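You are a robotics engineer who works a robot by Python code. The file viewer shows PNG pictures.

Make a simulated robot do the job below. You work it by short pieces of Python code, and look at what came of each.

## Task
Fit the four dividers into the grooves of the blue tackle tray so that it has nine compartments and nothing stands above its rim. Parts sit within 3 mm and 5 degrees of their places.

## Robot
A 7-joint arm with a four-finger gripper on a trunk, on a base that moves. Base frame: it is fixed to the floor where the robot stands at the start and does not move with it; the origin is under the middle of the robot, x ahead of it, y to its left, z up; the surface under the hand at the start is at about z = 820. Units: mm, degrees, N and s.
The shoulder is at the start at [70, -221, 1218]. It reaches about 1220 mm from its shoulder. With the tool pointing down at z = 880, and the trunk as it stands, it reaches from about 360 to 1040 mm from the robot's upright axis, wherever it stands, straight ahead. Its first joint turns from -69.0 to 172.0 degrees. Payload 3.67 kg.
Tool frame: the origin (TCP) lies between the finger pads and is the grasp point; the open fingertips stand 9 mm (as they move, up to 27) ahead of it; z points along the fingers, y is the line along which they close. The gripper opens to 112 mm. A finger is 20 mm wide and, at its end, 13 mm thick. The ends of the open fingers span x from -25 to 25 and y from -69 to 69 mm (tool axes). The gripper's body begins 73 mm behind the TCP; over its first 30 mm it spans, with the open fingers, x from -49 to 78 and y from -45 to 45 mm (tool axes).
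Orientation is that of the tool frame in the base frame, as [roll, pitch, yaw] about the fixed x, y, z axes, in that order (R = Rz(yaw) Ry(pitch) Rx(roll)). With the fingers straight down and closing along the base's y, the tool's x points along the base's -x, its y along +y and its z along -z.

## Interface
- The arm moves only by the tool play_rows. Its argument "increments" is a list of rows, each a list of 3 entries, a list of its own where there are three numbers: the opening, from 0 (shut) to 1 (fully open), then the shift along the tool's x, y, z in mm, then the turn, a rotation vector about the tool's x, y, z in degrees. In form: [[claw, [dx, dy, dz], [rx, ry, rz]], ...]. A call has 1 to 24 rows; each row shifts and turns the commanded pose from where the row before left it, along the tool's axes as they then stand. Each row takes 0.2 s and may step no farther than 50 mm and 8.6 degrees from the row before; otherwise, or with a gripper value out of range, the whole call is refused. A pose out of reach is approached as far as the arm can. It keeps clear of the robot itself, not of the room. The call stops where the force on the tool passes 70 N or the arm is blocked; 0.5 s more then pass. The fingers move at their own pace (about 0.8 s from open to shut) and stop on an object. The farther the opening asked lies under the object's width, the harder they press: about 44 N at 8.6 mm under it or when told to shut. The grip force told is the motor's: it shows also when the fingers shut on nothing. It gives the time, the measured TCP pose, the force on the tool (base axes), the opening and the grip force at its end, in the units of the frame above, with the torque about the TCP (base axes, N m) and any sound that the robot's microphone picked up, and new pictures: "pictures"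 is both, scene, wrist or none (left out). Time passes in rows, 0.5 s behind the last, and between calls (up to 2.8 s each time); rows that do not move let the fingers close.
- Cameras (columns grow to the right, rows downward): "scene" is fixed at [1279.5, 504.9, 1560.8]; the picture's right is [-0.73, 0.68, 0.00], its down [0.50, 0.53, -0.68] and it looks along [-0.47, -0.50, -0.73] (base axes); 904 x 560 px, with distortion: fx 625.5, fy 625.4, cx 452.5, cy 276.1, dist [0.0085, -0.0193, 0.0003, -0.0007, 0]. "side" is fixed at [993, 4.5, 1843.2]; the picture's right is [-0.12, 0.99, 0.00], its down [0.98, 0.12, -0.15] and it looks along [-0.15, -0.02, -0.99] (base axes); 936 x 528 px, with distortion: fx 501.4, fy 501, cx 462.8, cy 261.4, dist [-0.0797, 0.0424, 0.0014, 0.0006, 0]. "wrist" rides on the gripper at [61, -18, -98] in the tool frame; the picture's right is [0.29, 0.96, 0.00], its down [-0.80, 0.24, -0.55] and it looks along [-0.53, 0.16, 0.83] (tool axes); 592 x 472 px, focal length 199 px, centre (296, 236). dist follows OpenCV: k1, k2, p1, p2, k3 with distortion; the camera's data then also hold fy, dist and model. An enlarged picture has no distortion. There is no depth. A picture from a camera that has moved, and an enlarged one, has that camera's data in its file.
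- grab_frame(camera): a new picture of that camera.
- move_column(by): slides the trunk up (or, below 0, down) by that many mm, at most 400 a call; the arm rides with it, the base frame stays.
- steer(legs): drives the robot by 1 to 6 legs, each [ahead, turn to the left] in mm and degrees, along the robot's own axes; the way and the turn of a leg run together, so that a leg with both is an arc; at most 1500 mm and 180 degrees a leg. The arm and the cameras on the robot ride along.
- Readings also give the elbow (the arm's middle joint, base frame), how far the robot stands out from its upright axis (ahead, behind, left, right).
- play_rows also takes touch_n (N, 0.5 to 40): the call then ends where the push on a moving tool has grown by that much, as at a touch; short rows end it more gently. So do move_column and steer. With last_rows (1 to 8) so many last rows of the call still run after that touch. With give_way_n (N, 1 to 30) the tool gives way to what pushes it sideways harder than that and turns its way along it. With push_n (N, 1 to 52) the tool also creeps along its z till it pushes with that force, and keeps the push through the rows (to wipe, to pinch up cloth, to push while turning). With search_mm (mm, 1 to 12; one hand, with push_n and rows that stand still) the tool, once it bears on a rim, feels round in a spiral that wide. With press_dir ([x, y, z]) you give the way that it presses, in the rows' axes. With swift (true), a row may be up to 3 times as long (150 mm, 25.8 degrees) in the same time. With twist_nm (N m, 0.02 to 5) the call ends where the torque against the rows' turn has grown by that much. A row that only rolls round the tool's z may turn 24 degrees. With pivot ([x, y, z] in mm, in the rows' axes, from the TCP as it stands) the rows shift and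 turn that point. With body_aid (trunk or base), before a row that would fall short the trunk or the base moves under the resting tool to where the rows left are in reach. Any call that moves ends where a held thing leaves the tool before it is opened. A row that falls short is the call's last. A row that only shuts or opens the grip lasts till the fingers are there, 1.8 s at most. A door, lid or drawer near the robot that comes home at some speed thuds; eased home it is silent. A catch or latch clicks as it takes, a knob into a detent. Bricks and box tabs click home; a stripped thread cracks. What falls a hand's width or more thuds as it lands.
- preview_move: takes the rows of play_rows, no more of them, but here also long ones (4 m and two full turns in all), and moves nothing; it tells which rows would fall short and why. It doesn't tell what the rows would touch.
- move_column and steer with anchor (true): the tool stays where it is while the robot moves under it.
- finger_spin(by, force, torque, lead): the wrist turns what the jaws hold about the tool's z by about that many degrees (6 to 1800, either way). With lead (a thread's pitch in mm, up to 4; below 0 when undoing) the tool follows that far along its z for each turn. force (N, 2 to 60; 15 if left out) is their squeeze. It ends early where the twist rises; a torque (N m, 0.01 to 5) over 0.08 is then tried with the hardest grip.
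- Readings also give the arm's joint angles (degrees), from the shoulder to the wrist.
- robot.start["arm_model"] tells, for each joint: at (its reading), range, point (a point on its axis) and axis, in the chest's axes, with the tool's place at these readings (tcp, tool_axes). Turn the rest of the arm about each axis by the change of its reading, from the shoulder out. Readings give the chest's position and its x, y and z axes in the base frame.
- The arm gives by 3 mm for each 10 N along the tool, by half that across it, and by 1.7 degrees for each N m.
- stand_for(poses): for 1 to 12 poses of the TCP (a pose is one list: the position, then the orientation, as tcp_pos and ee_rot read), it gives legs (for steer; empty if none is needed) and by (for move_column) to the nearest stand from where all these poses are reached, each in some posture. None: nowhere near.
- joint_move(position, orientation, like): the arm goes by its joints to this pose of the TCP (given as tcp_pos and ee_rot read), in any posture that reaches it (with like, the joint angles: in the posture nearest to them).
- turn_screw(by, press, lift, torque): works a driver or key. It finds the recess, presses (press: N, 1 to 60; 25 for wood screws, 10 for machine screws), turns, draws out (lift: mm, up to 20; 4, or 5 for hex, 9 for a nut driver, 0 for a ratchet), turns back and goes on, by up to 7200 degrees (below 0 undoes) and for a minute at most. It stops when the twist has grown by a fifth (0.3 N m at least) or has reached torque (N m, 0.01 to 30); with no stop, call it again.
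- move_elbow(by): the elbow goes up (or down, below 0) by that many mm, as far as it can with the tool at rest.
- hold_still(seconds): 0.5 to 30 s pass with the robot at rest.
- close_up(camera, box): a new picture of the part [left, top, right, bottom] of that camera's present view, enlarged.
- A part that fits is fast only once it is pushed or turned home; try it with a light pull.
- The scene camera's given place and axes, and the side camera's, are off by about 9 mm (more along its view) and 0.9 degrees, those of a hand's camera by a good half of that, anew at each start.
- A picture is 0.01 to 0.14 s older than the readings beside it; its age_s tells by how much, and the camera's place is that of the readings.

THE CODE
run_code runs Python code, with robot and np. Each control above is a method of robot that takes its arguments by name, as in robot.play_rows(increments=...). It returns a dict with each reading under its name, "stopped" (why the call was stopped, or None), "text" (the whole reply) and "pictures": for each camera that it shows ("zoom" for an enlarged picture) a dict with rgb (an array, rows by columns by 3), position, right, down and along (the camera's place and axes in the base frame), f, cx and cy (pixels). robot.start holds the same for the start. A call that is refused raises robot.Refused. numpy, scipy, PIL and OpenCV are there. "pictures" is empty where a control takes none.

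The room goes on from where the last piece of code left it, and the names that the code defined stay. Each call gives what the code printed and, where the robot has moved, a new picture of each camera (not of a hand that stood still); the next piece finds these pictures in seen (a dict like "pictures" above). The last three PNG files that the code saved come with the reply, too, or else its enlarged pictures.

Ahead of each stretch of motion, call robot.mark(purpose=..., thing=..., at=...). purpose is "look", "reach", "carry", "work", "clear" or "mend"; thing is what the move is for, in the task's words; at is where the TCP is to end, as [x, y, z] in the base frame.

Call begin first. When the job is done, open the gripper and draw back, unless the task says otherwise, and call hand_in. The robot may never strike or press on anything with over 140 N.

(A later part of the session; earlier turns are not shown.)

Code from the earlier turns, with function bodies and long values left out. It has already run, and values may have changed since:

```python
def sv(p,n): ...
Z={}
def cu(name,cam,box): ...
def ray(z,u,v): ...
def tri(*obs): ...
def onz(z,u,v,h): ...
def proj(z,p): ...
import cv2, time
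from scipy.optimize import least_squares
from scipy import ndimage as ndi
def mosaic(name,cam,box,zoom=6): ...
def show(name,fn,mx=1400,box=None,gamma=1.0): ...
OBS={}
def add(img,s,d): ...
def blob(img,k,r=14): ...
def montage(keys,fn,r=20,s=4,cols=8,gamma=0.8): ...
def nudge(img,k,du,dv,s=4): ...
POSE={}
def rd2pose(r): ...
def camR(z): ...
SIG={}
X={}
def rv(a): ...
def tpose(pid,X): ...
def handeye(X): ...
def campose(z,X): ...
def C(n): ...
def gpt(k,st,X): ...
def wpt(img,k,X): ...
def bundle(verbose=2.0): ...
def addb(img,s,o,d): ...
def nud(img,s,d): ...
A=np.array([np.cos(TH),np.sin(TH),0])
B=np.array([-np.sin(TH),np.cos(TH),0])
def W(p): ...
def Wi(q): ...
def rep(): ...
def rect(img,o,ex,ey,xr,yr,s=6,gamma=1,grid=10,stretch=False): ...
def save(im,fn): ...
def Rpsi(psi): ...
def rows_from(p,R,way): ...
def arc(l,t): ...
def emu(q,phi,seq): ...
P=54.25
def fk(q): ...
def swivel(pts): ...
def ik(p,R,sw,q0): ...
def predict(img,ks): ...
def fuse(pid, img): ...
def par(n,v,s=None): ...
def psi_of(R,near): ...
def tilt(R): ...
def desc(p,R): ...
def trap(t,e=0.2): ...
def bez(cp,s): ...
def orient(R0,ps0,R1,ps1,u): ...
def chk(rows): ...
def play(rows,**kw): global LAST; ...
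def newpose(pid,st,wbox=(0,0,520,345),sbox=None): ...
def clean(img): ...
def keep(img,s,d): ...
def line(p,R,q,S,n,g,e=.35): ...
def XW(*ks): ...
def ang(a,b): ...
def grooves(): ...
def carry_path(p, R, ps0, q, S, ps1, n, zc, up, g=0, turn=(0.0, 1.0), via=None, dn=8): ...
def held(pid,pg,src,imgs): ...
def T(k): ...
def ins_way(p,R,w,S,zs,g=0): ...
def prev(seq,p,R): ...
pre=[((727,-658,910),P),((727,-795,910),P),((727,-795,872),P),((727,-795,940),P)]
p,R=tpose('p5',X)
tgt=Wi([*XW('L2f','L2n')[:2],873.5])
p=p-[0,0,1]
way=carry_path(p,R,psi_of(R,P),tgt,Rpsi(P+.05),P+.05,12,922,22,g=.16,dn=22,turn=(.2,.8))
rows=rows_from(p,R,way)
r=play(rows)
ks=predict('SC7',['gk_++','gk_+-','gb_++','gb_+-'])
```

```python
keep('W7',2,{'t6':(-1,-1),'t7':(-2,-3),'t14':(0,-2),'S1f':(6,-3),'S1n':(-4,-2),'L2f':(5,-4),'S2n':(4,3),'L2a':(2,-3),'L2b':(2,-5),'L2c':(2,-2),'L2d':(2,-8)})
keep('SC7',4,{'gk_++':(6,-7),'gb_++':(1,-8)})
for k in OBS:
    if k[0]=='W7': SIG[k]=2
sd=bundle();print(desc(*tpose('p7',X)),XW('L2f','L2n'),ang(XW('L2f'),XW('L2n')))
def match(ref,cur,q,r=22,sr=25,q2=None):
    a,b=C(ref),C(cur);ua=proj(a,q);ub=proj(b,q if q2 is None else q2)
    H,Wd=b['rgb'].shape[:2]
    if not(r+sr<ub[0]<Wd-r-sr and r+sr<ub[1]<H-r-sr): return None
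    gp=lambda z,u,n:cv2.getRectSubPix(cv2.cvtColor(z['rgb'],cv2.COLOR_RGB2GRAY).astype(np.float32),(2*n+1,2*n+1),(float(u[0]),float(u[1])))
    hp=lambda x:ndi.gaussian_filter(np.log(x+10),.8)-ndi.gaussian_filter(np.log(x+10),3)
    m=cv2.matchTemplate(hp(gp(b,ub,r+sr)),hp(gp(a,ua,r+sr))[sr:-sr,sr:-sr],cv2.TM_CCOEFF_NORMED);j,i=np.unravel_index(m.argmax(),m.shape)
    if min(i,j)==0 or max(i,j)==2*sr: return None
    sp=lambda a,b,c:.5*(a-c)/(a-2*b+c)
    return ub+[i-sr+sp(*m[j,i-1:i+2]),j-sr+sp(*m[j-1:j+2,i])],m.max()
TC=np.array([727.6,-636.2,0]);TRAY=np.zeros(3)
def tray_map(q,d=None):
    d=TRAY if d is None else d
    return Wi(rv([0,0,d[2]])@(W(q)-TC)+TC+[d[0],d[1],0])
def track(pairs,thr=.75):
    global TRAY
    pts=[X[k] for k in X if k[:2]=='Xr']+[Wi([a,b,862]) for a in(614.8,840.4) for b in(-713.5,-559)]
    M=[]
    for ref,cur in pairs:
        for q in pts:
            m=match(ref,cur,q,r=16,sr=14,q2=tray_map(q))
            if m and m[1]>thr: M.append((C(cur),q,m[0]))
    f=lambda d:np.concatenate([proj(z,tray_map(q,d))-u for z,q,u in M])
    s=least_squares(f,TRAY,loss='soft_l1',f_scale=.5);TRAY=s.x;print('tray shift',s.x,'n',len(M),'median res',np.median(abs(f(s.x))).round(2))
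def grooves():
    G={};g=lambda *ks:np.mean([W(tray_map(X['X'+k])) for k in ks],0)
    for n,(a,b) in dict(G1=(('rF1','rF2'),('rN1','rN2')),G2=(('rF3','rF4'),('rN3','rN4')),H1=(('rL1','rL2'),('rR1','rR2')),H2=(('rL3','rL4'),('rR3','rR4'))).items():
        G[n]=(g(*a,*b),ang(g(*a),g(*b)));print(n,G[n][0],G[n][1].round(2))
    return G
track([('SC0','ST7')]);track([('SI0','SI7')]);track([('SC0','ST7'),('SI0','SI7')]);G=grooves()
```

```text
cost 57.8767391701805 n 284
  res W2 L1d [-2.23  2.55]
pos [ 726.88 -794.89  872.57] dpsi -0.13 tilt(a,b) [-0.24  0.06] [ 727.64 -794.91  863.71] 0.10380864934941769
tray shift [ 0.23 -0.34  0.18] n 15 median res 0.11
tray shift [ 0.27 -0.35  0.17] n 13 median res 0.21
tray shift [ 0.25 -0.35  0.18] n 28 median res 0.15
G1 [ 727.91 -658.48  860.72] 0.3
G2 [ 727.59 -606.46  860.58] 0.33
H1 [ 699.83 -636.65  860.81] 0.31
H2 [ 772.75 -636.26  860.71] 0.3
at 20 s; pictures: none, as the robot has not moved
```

```python
p,R=tpose('p7',X);pg=Wi([727.6,-794.9,871.2]);Rg=Rpsi(P+.1)
rows=rows_from(p,R,[(.16,pg,Rg)])+[[0,[0,0,0],[0,0,0]]]
r=play(rows);assert 2<r['opening']<4 and np.linalg.norm(r['ft_force'])<10
POSE['g2']=(pg,Rg)
def carry2(p,R,ps0,q,S,ps1,n,zc,g=0,tu=.22,td=.2,h=(.13,.92),turn=None):
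    t=np.arange(1,n+1)/n;ss=lambda x:(lambda y:y*y*(3-2*y))(np.clip(x,0,1))
    z=p[2]+(zc-p[2])*ss(t/tu)+(q[2]-zc)*ss((t-1+td)/td)
    u=trap((t-h[0])/(h[1]-h[0]),.25);pos=p+(q-p)*u[:,None];pos[:,2]=z
    turn=turn or h
    Rs=orient(R,ps0,S,ps1,trap((t-turn[0])/(turn[1]-turn[0]),.18))
    return list(zip([g]*n,pos,Rs))
tgt=Wi([727.6,-606.5,915.]);ps1=P+180.3
way=carry2(pg,Rg,P+.1,tgt,Rpsi(ps1),ps1,24,940,h=(.16,.94))
for g,q,S in way: print(W(q),round(psi_of(S,140),1))
rows=rows_from(pg,Rg,way);chk(rows);pv=robot.preview_move(increments=rows)['text'];print(pv);assert 'every row' in pv
robot.mark(purpose='carry',thing='second long divider',at=Wi([727.6,-606.5,869.5]).round(1).tolist())
r=play(rows,swift=True)
newpose('p8','o3',wbox=(60,0,592,345),sbox=[450,325,600,510]);mosaic('SI8','side',[500,250,656,395])
ks=held('p8','g2',['L2f','L2n','L2b'],['SI8','SC8','W8']);montage(ks,'a.png',r=30,s=4,cols=4,gamma=.7)
show('SC8','b.png',gamma=.6)
show('W8','c.png',gamma=.7)
```

```text
time: 21.1 | opening: 2.9 | finger_force: 40.4 | joint angles: [118.8, 18.9, 19.7, 85.8, 139.4, 42.6, -6.5] | joints allow a turn about the tool's z of: [190.0, -180.0]
  read pos [ 728.6  -794.89  871.7 ] dpsi 0.15 tilt(a,b) [0.2 0. ] F [0.03 0.64 0.1 ] T [ 0.    0.   -0.04] elbow [ 387. -734. 1427.]
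[ 727.6  -794.9   877.67] 54.4
[ 727.6  -794.9   893.34] 54.4
[ 727.6  -794.9   912.59] 54.4
[ 727.6  -794.86  929.83] 54.4
[ 727.6  -792.97  939.44] 56.7
[ 727.6  -788.21  940.  ] 62.5
[ 727.6  -780.58  940.  ] 71.7
[ 727.6  -770.09  940.  ] 83.4
[ 727.6  -757.06  940.  ] 95.1
[ 727.6  -743.64  940.  ] 106.9
[ 727.6  -730.22  940.  ] 118.6
[ 727.6 -716.8  940. ] 130.4
[ 727.6  -703.38  940.  ] 142.1
[ 727.6  -689.96  940.  ] 153.8
[ 727.6  -676.55  940.  ] 165.6
[ 727.6  -663.13  940.  ] 177.3
[ 727.6  -649.71  940.  ] 189.1
[ 727.6  -636.31  940.  ] 200.8
[ 727.6  -624.67  940.  ] 212.5
[ 727.6  -615.9   938.15] 223.1
[ 727.6  -609.99  932.09] 230.3
[ 727.6  -606.95  924.4 ] 234.0
[ 727.6 -606.5  917.8] 234.6
[ 727.6 -606.5  915. ] 234.6
24 rows; max step 19.3 mm 11.7 deg
every row is in reach
time: 26.4 | opening: 2.9 | finger_force: 40.8 | joint angles: [113.8, 26.8, 47.5, 101.5, 108.0, 56.9, -151.1] | joints allow a turn about the tool's z of: [360.0, -20.0]
  read pos [ 727.68 -606.54  914.3 ] dpsi 0.35 tilt(a,b) [0.1 0. ] F [ 0.09 -0.3  -0.2 ] T [0.   0.03 0.  ] elbow [ 354. -774. 1389.]
p8 cam-implied minus reading [ 1.88 -0.32  0.56] [-0.04  0.07  0.02]
b.png scale 1.2601260126012601
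c.png scale 0.4373633239612621
at 26 s; pictures: scene, wrist, side, a.png, b.png, c.png
```

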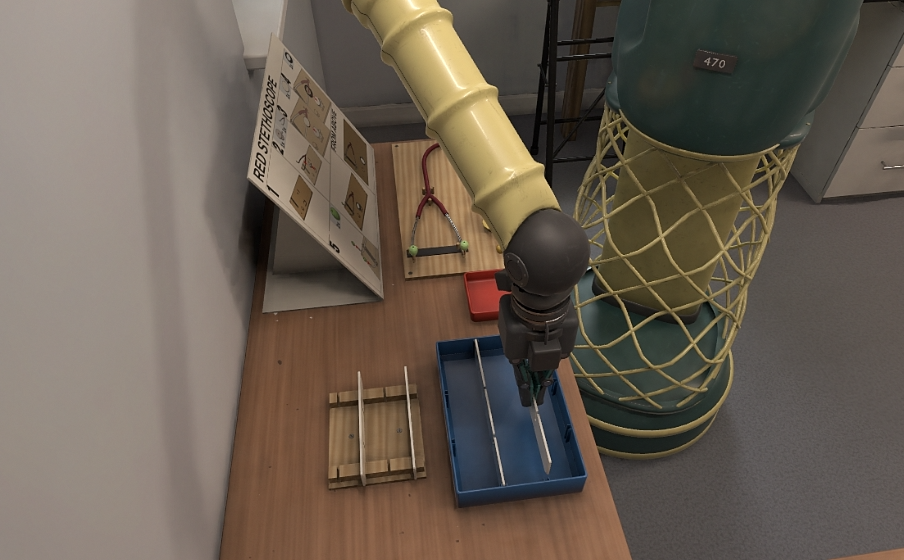

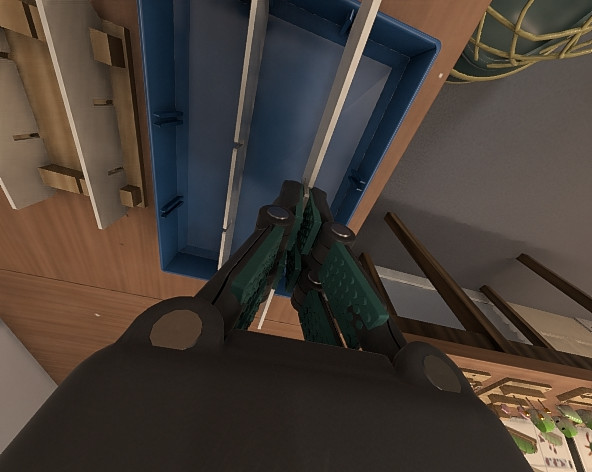

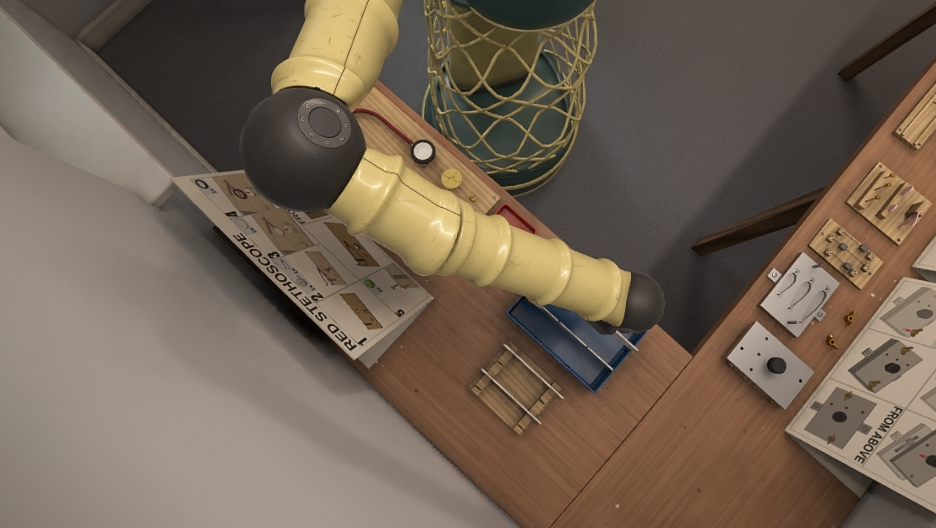

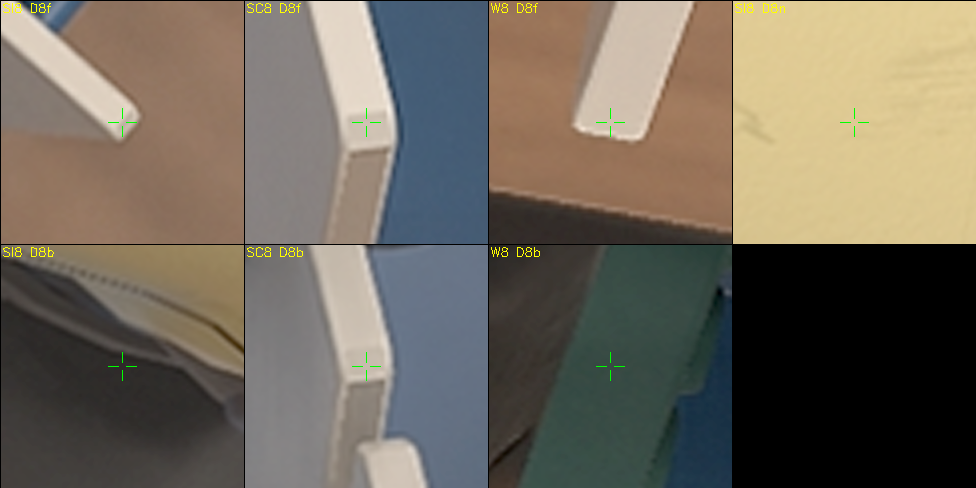

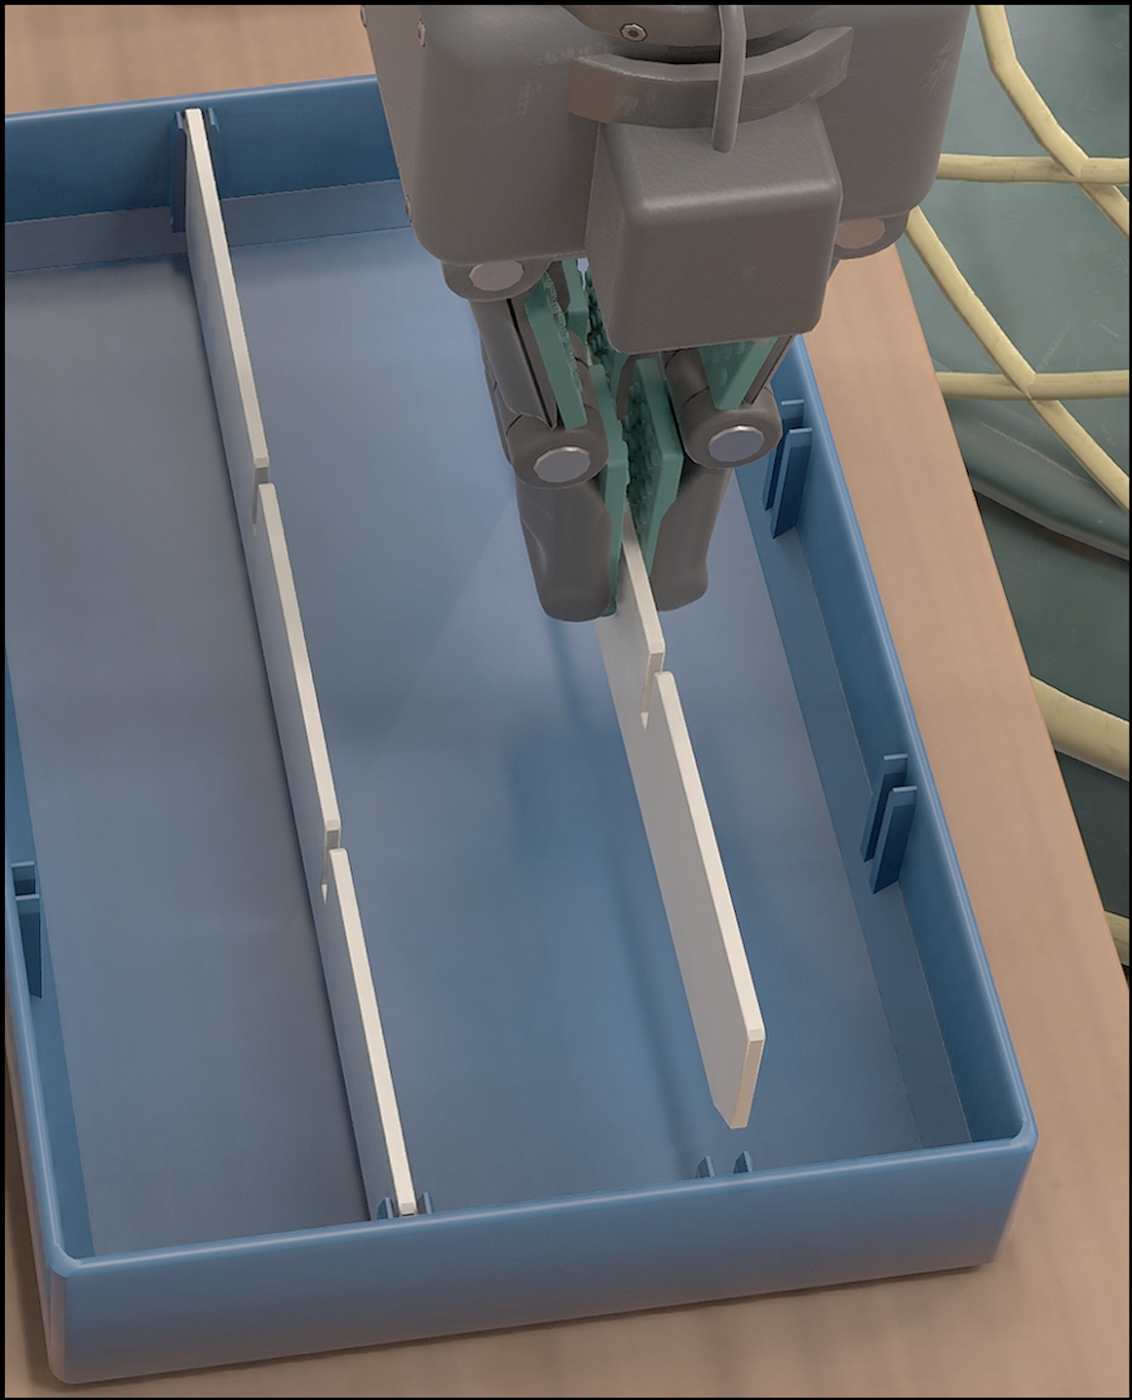

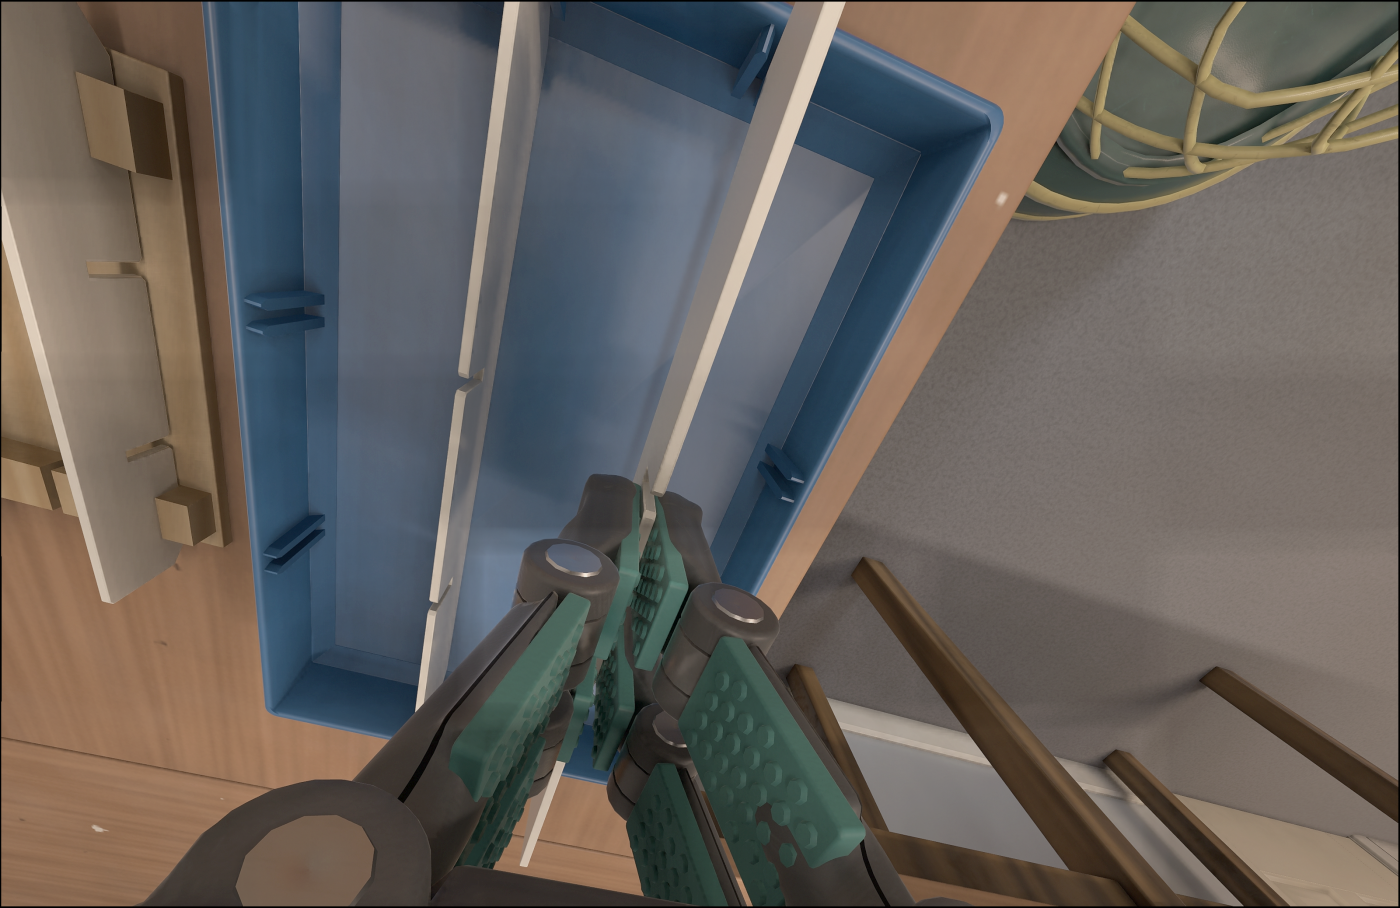

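```python
_wpt=wpt
def wpt(img,k,X):
    q=_wpt(img,k,X)
    return tray_map(q,Z[img]['tray']) if (k[0]=='r' and 'tray' in Z[img]) else q
Z['W8']['tray']=TRAY.copy()
for k in [('SI8','D8n'),('SI8','D8b'),('W8','D8b')]: OBS.pop(k)
for a in [('SI8','D8f',0,-2),('SC8','D8f',0,-8),('W8','D8f',0,13),('SC8','D8b',-3,-15)]: nudge(*a,4)
add('SC8',1.260126,{'gk_--':(561.5,464),'gk_-+':(736,444),'gb_--':(496.5,275)})
ks=predict('W8',[k[1:] for k in X if k[0]=='X' and k[1] in 'trS'])
montage(ks,'a.png',r=40,s=2,cols=8,gamma=.7);montage([k for k in OBS if k[0]=='SC8' and k[1][0]=='g'],'b.png',r=34,s=4,cols=4,gamma=.6)
```

```text
at 26 s; pictures: a.png, b.png
```

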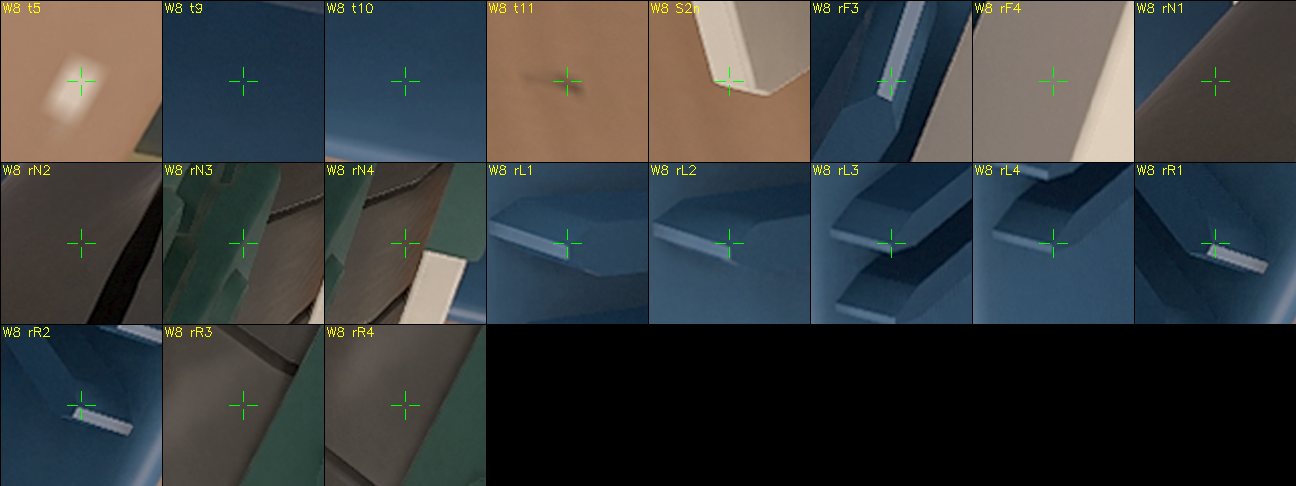

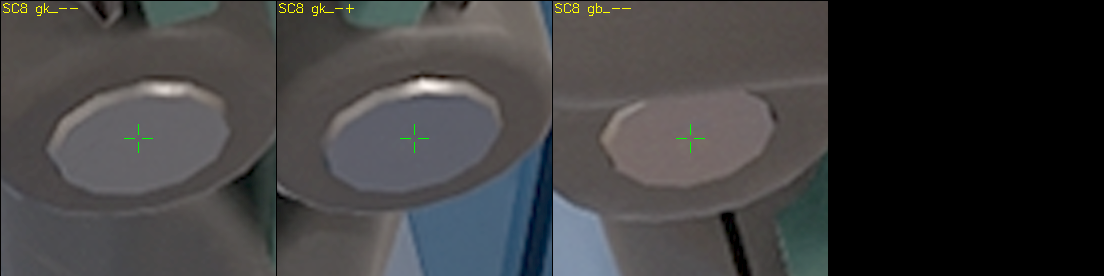

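```python
keep('W8',2,{'t5':(-7,9),'S2n':(0,6),'rF3':(-7,16),'rL1':(0,9),'rL2':(0,10),'rL3':(-1,6),'rL4':(-2,6),'rR1':(-6,7),'rR2':(-6,6)})
for k in OBS:
    if k[0]=='W8' and k[1][0]!='D': SIG[k]=1.4
sd=bundle();G=grooves();p,R=tpose('p8',X);print(desc(p,R));e=T('D8f');print('end in tool',R.T@(Wi(e)-p),'line angle',ang(W(p),e),'half length',np.linalg.norm(XW('L2f')-XW('L2n'))/2)
print(W(onz(C('SC8'),*OBS[('SC8','D8b')],e[2])))
```

```text
cost 59.67424088408475 n 298
  res W2 L1d [-2.24  2.54]
G1 [ 727.99 -658.49  860.72] 0.29
G2 [ 727.67 -606.47  860.57] 0.32
H1 [ 699.92 -636.67  860.8 ] 0.3
H2 [ 772.84 -636.28  860.71] 0.3
pos [ 727.71 -607.37  914.62] dpsi 0.36 tilt(a,b) [0.14 0.07]
D8f [ 838.26 -606.67  907.44] 0.01
end in tool [-110.56   -0.01    7.03] line angle 0.36197027357600575 half length 110.32107683233079
[ 770.15 -607.14  907.44]
at 26 s; pictures: none, as the robot has not moved
```

```python
S=Rpsi(P+180.33);w0=W(p)+[-0.25,0.7,0]
way=ins_way(p,R,w0,S,[906,902,898,894,889,884,879,875,872,869.5,867.5,865.5,864,863])
rows=rows_from(p,R,way);chk(rows)
r=play(rows,touch_n=12)
newpose('p9','o3',wbox=(230,100,400,345),sbox=[450,325,600,510]);mosaic('SI9','side',[500,250,656,395])
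ks=held('p9','g2',['L2f','L2n'],['SI9','SC9','W9']);montage(ks,'a.png',r=30,s=4,cols=5,gamma=.7)
show('SC9','b.png',gamma=.6,mx=1000)
cu('c','wrist',[290,0,440,120]);
```

```text
15 rows; max step 5.0 mm 0.1 deg
time: 30.0 | opening: 2.9 | finger_force: 39.9 | joint angles: [110.5, 25.9, 46.4, 100.5, 105.3, 54.3, -149.9] | joints allow a turn about the tool's z of: [360.0, -20.0] | stopped in row 15: the force on the tool changed by as much as was asked; the commanded pose now lies on the row's line, as far along as the tool got
  read pos [ 726.23 -606.23  869.9 ] dpsi 0.35 tilt(a,b) [0.1 0. ] F [-0.18 -1.12  0.2 ] T [-0.04 -0.09  0.  ] elbow [ 370. -777. 1364.]
p9 cam-implied minus reading [ 1.82  0.04 -0.12] [-0.02  0.09  0.05]
b.png scale 0.9000900090009001
c 784.5 24.6 928.3 (472, 592, 3)
at 30 s; pictures: scene, wrist, side, a.png, b.png, c.png
```

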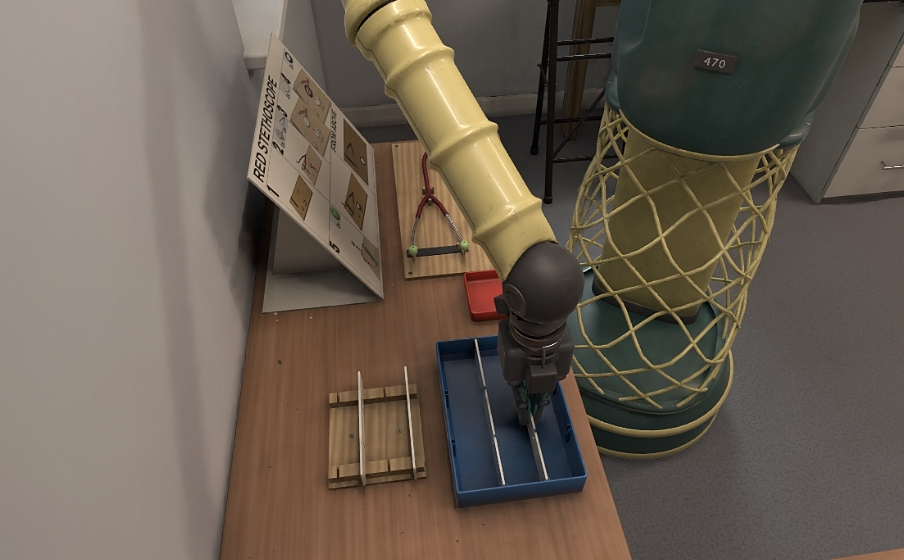

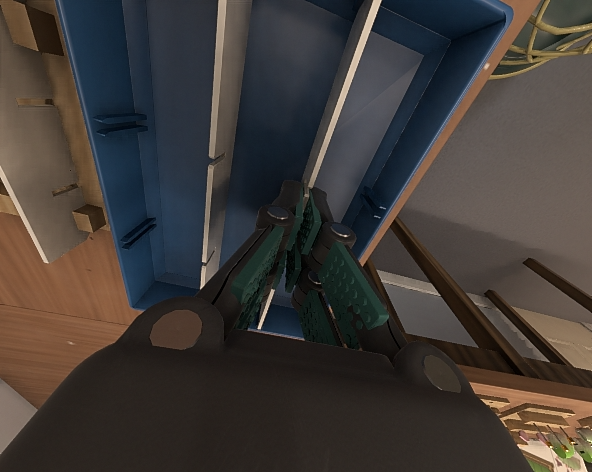

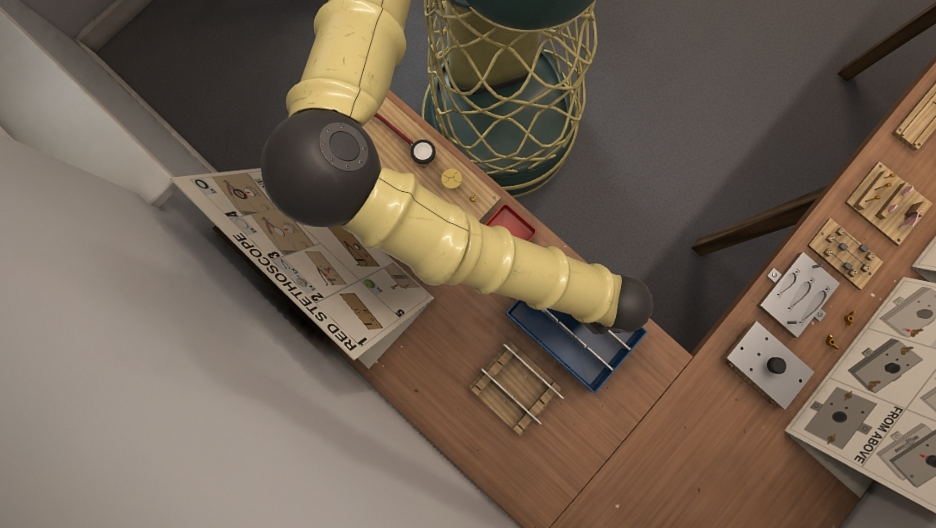

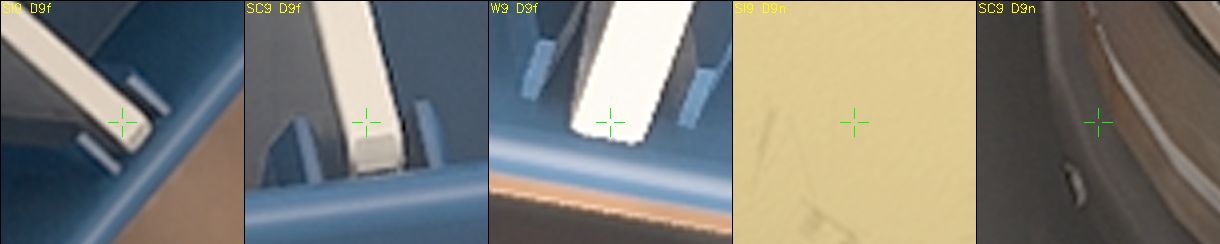

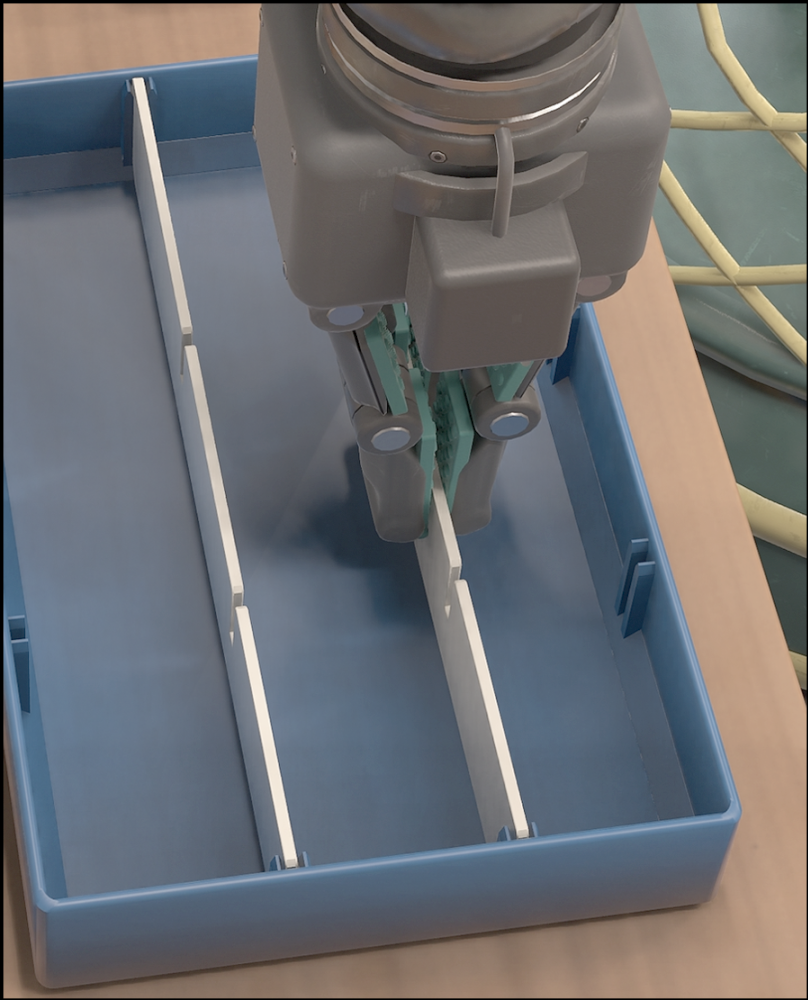

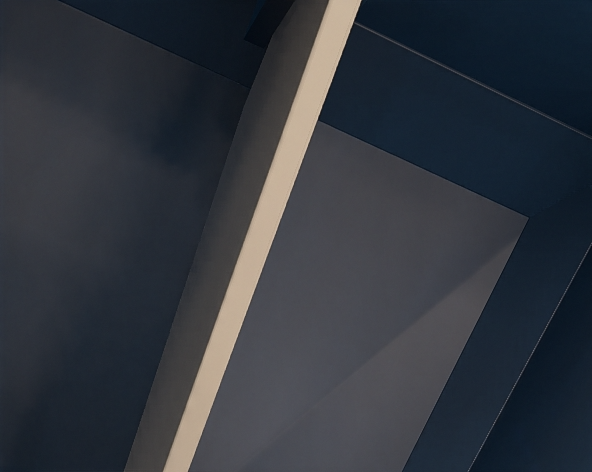

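```python
for k in [('SI9','D9n'),('SC9','D9n'),('W9','D9f')]: OBS.pop(k)
nudge('SI9','D9f',9,4,4);nudge('SC9','D9f',7,11,4);e=T('D9f')
for k in [k for k in OBS if k[1][:2]=='D9']: OBS.pop(k)
R=Rpsi(P+180.36);p=Wi(e)-R@np.array([-110.56,0,7.03]);print(W(p))
def hop(p,R,ps0,q,S,ps1,n,zc,g,tu,td,h):
    return carry2(p,R,ps0,q,S,ps1,n,zc,g,tu,td,h)
m=XW('S2f','S2n');tgt=Wi([m[0]-21.9,m[1],874.5]);print(m)
way=hop(p,R,P+180.36,tgt,Rpsi(P+.08),P+.08,23,918,.16,.2,.24,(.12,.86))
for g,q,S in way: print(W(q),round(psi_of(S,140),1))
rows=rows_from(p,R,way);chk(rows);pv=robot.preview_move(increments=rows)['text'];print(pv);assert 'every row' in pv
robot.mark(purpose='clear',thing='second long divider',at=p.round(1).tolist())
r=play([[.16,[0,0,0],[0,0,0]]]);assert r['opening']>12
robot.mark(purpose='reach',thing='first short divider',at=tgt.round(1).tolist())
r=play(rows,swift=True)
newpose('p10','o18',wbox=(60,0,520,345),sbox=[330,380,480,474]);mosaic('SI10','side',[500,250,656,395]);mosaic('ST10','scene',[432,325,590,510])
track([('SC0','ST10'),('SI0','SI10')]);G=grooves();Z['W10']['tray']=TRAY.copy()
ks=predict('W10',[k[1:] for k in X if k[0]=='X' and k[1] in 'trSs'])
montage(ks,'a.png',r=40,s=2,cols=8,gamma=.7)
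ks=predict('SC10',['gk_++','gk_+-','gb_++','gb_+-']);montage(ks,'b.png',r=34,s=4,cols=4,gamma=.6)
show('SI10','c.png',gamma=.6)
```

```text
D9f [ 837.68 -605.98  862.47] 0.01
[ 727.12 -606.68  869.5 ]
[ 727.41 -763.05  863.56]
[ 727.12 -606.68  875.38] 234.6
[ 727.12 -606.68  889.03] 234.6
[ 727.11 -606.76  904.48] 234.5
[ 726.82 -608.89  915.74] 231.4
[ 726.12 -613.9   918.  ] 224.0
[ 725.03 -621.79  918.  ] 212.5
[ 723.55 -632.56  918.  ] 199.6
[ 721.85 -644.81  918.  ] 186.7
[ 720.16 -657.06  918.  ] 173.8
[ 718.47 -669.31  918.  ] 160.9
[ 716.77 -681.56  918.  ] 148.0
[ 715.08 -693.81  918.  ] 135.0
[ 713.39 -706.05  918.  ] 122.1
[ 711.69 -718.3   918.  ] 109.2
[ 710.   -730.55  918.  ] 96.3
[ 708.35 -742.48  918.  ] 83.4
[ 707.05 -751.92  918.  ] 70.6
[ 706.14 -758.49  916.91] 61.0
[ 705.63 -762.17  909.92] 55.6
[ 705.51 -763.05  899.08] 54.3
[ 705.51 -763.05  887.49] 54.3
[ 705.51 -763.05  878.27] 54.3
[ 705.51 -763.05  874.5 ] 54.3
23 rows; max step 15.4 mm 12.9 deg
every row is in reach
time: 30.7 | mean force: [-0.39, -0.06, 0.59] | opening: 18.0 | finger_force: 0.0 | joint angles: [110.5, 25.9, 46.5, 100.5, 105.3, 54.2, -149.8] | joints allow a turn about the tool's z of: [360.0, -20.0]
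  read pos [ 726.38 -605.75  869.5 ] dpsi 0.35 tilt(a,b) [0.2 0. ] F [0.71 0.39 0.2 ] T [-0.02  0.02  0.  ] elbow [ 371. -775. 1364.]
time: 35.6 | opening: 18.0 | finger_force: 0.0 | joint angles: [121.2, 19.5, 20.1, 92.3, 134.9, 40.2, -0.5] | joints allow a turn about the tool's z of: [190.0, -180.0]
  read pos [ 705.43 -761.67  873.9 ] dpsi 0.25 tilt(a,b) [-0.1 -0. ] F [-0.88 -0.14 -0.3 ] T [-0.    0.04  0.01] elbow [ 374. -730. 1446.]
p10 cam-implied minus reading [ 1.5  -0.07  0.64] [ 0.05 -0.11 -0.15]
tray shift [ 0.25 -0.32  0.19] n 15 median res 0.17
G1 [ 727.99 -658.47  860.72] 0.3
G2 [ 727.67 -606.45  860.57] 0.32
H1 [ 699.91 -636.64  860.8 ] 0.3
H2 [ 772.83 -636.25  860.71] 0.3
c.png scale 1.4629049111807733
at 36 s; pictures: scene, wrist, side, a.png, b.png, c.png
```

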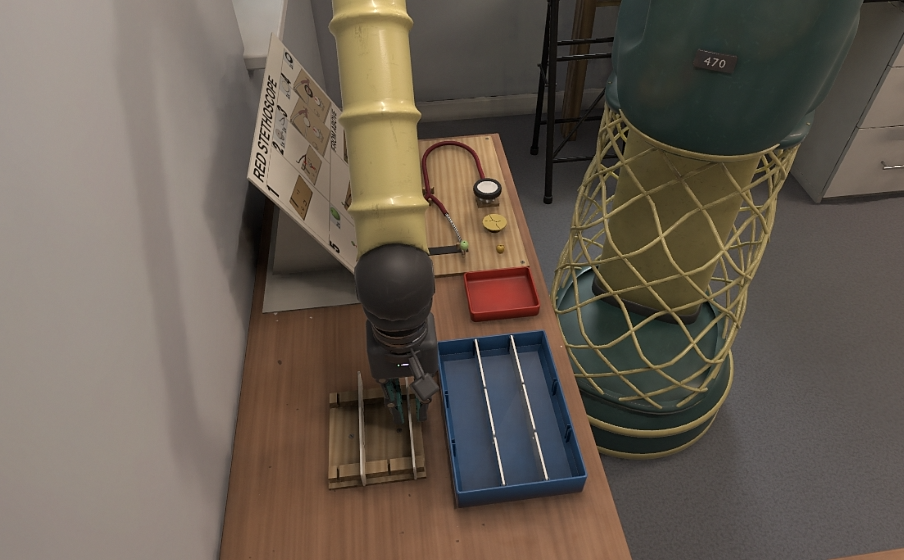

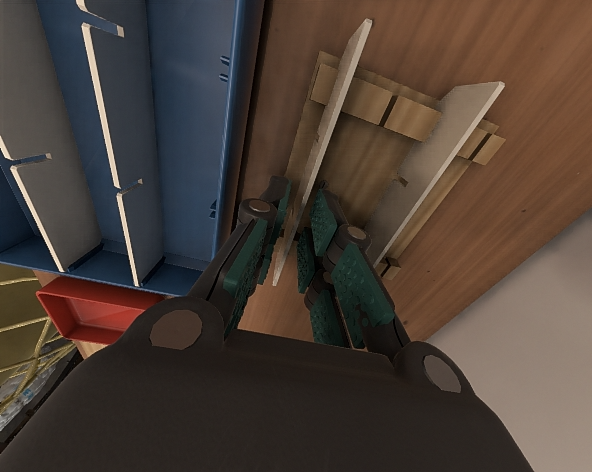

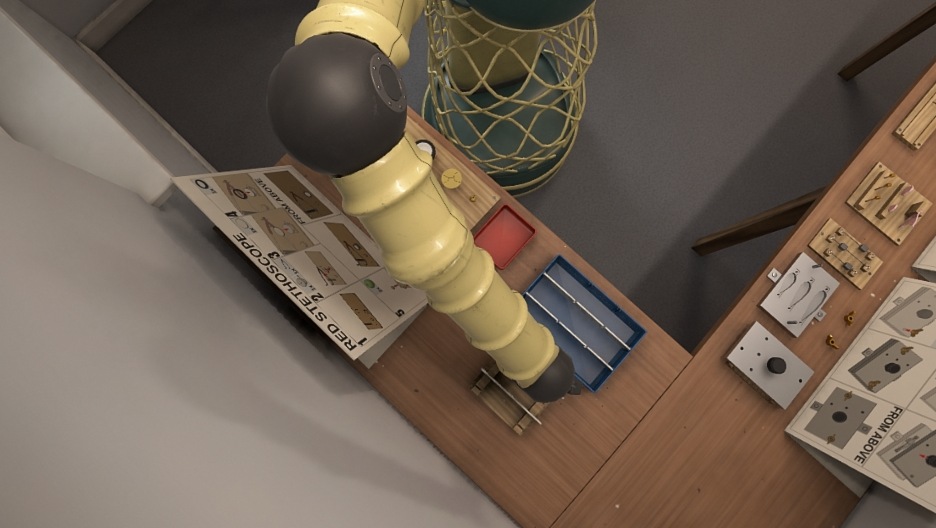

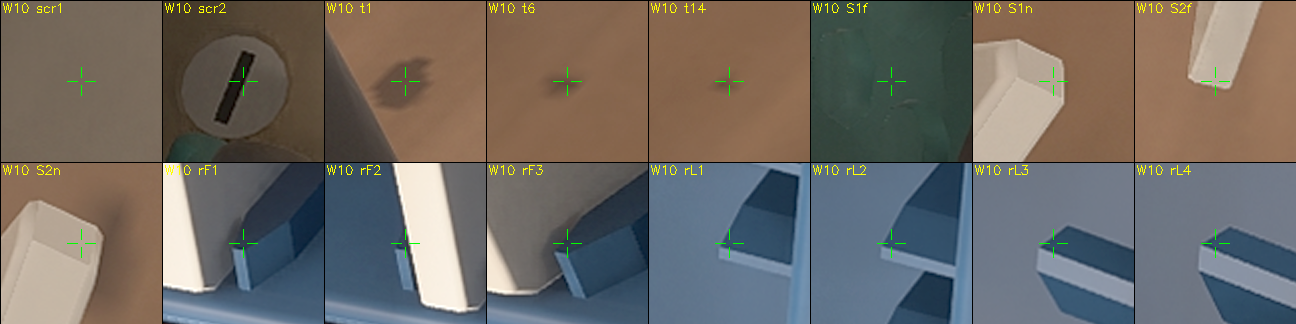

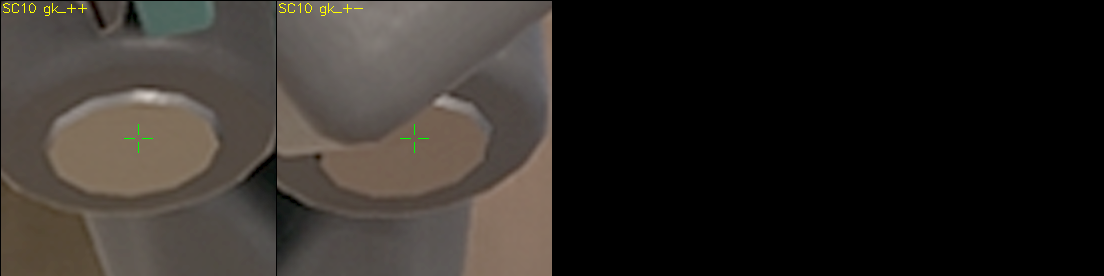

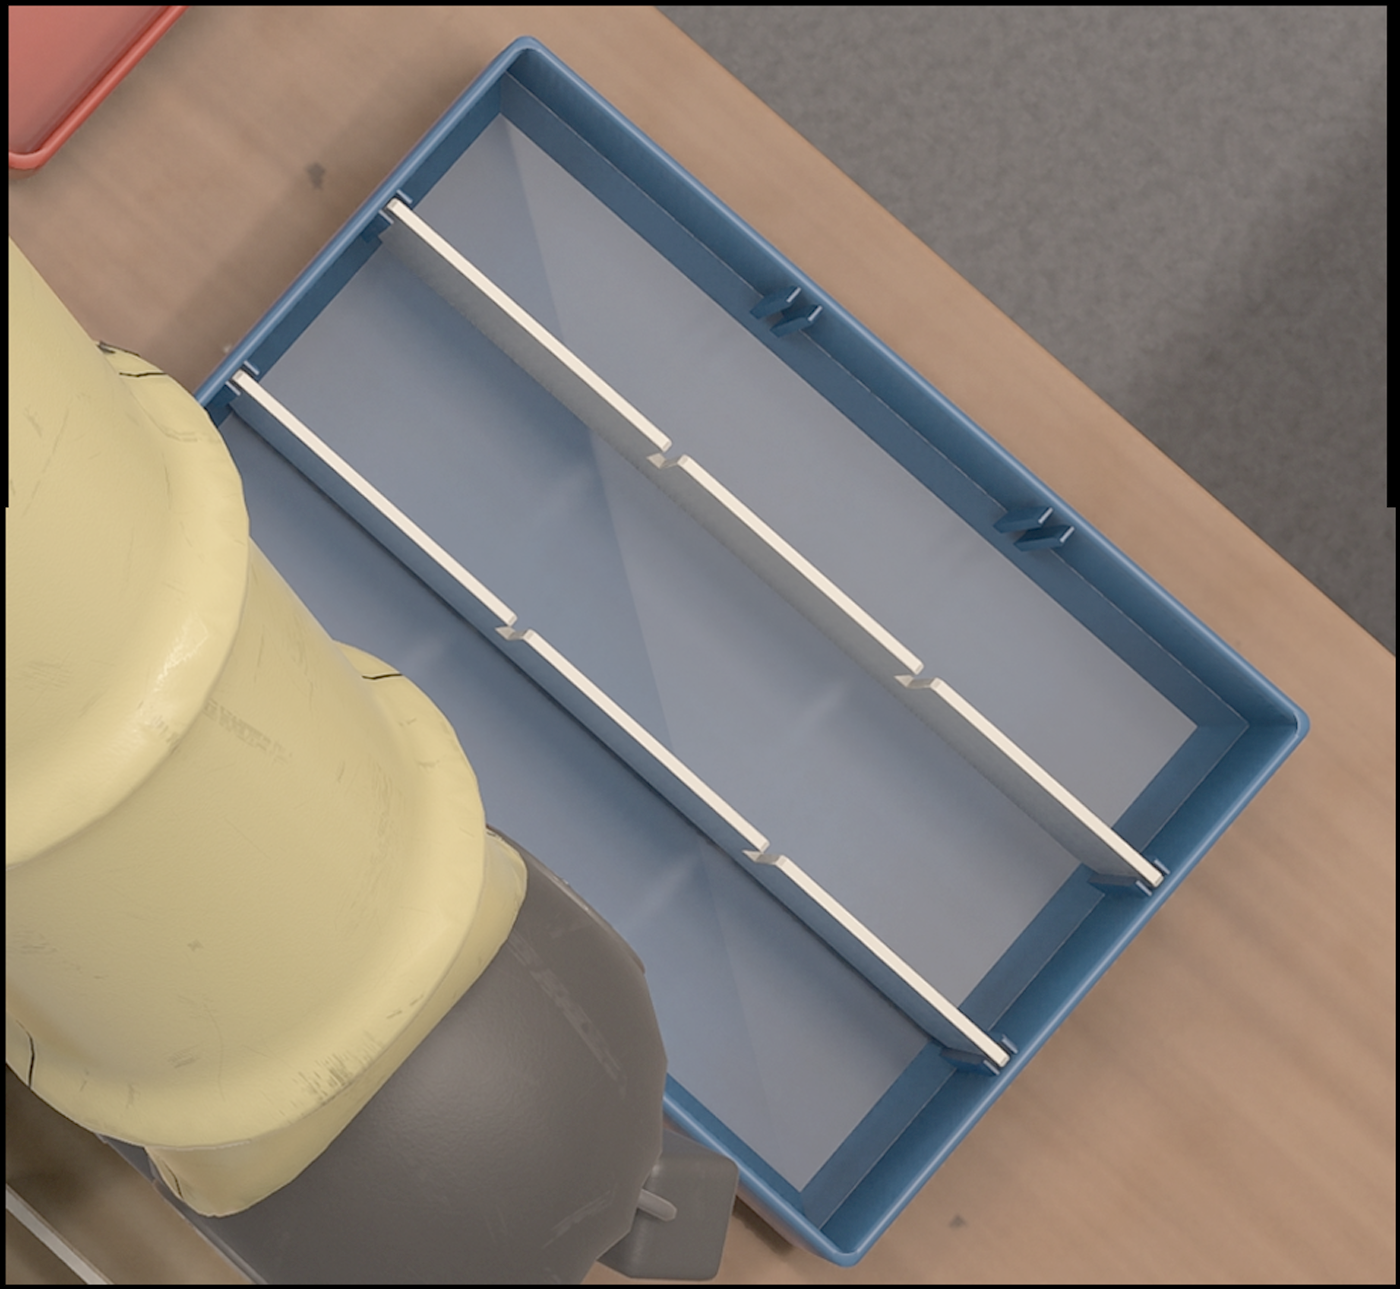

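```python
keep('W10',2,{'scr2':(-8,7),'t1':(-3,2),'t6':(-5,3),'t14':(-5,3),'S1n':(-14,10),'S2f':(-5,3),'S2n':(-20,10),'rF1':(-5,6),'rF3':(-7,7),'rL1':(-10,9),'rL2':(-10,9),'rL3':(-15,15),'rL4':(-16,13)})
keep('SC10',4,{'gk_++':(-5,10)})
for k in OBS:
    if k[0]=='W10': SIG[k]=1.8
sd=bundle();p,R=tpose('p10',X);print(desc(p,R),XW('S2f','S2n'),ang(XW('S2f'),XW('S2n')));G=grooves()
save(rect('SI10',Wi([0,0,862.4]),A,B,(605,850),(-720,-550),s=5.6,gamma=.7),'a.png')
```

```text
cost 61.139985397431175 n 312
  res W2 L1d [-2.24  2.56]
pos [ 706.26 -762.62  874.06] dpsi 0.13 tilt(a,b) [-0.14 -0.03] [ 727.36 -763.    863.56] 0.0841930731597813
G1 [ 727.92 -658.43  860.74] 0.3
G2 [ 727.6  -606.42  860.61] 0.33
H1 [ 699.84 -636.61  860.82] 0.3
H2 [ 772.75 -636.22  860.74] 0.3
at 36 s; pictures: a.png
```

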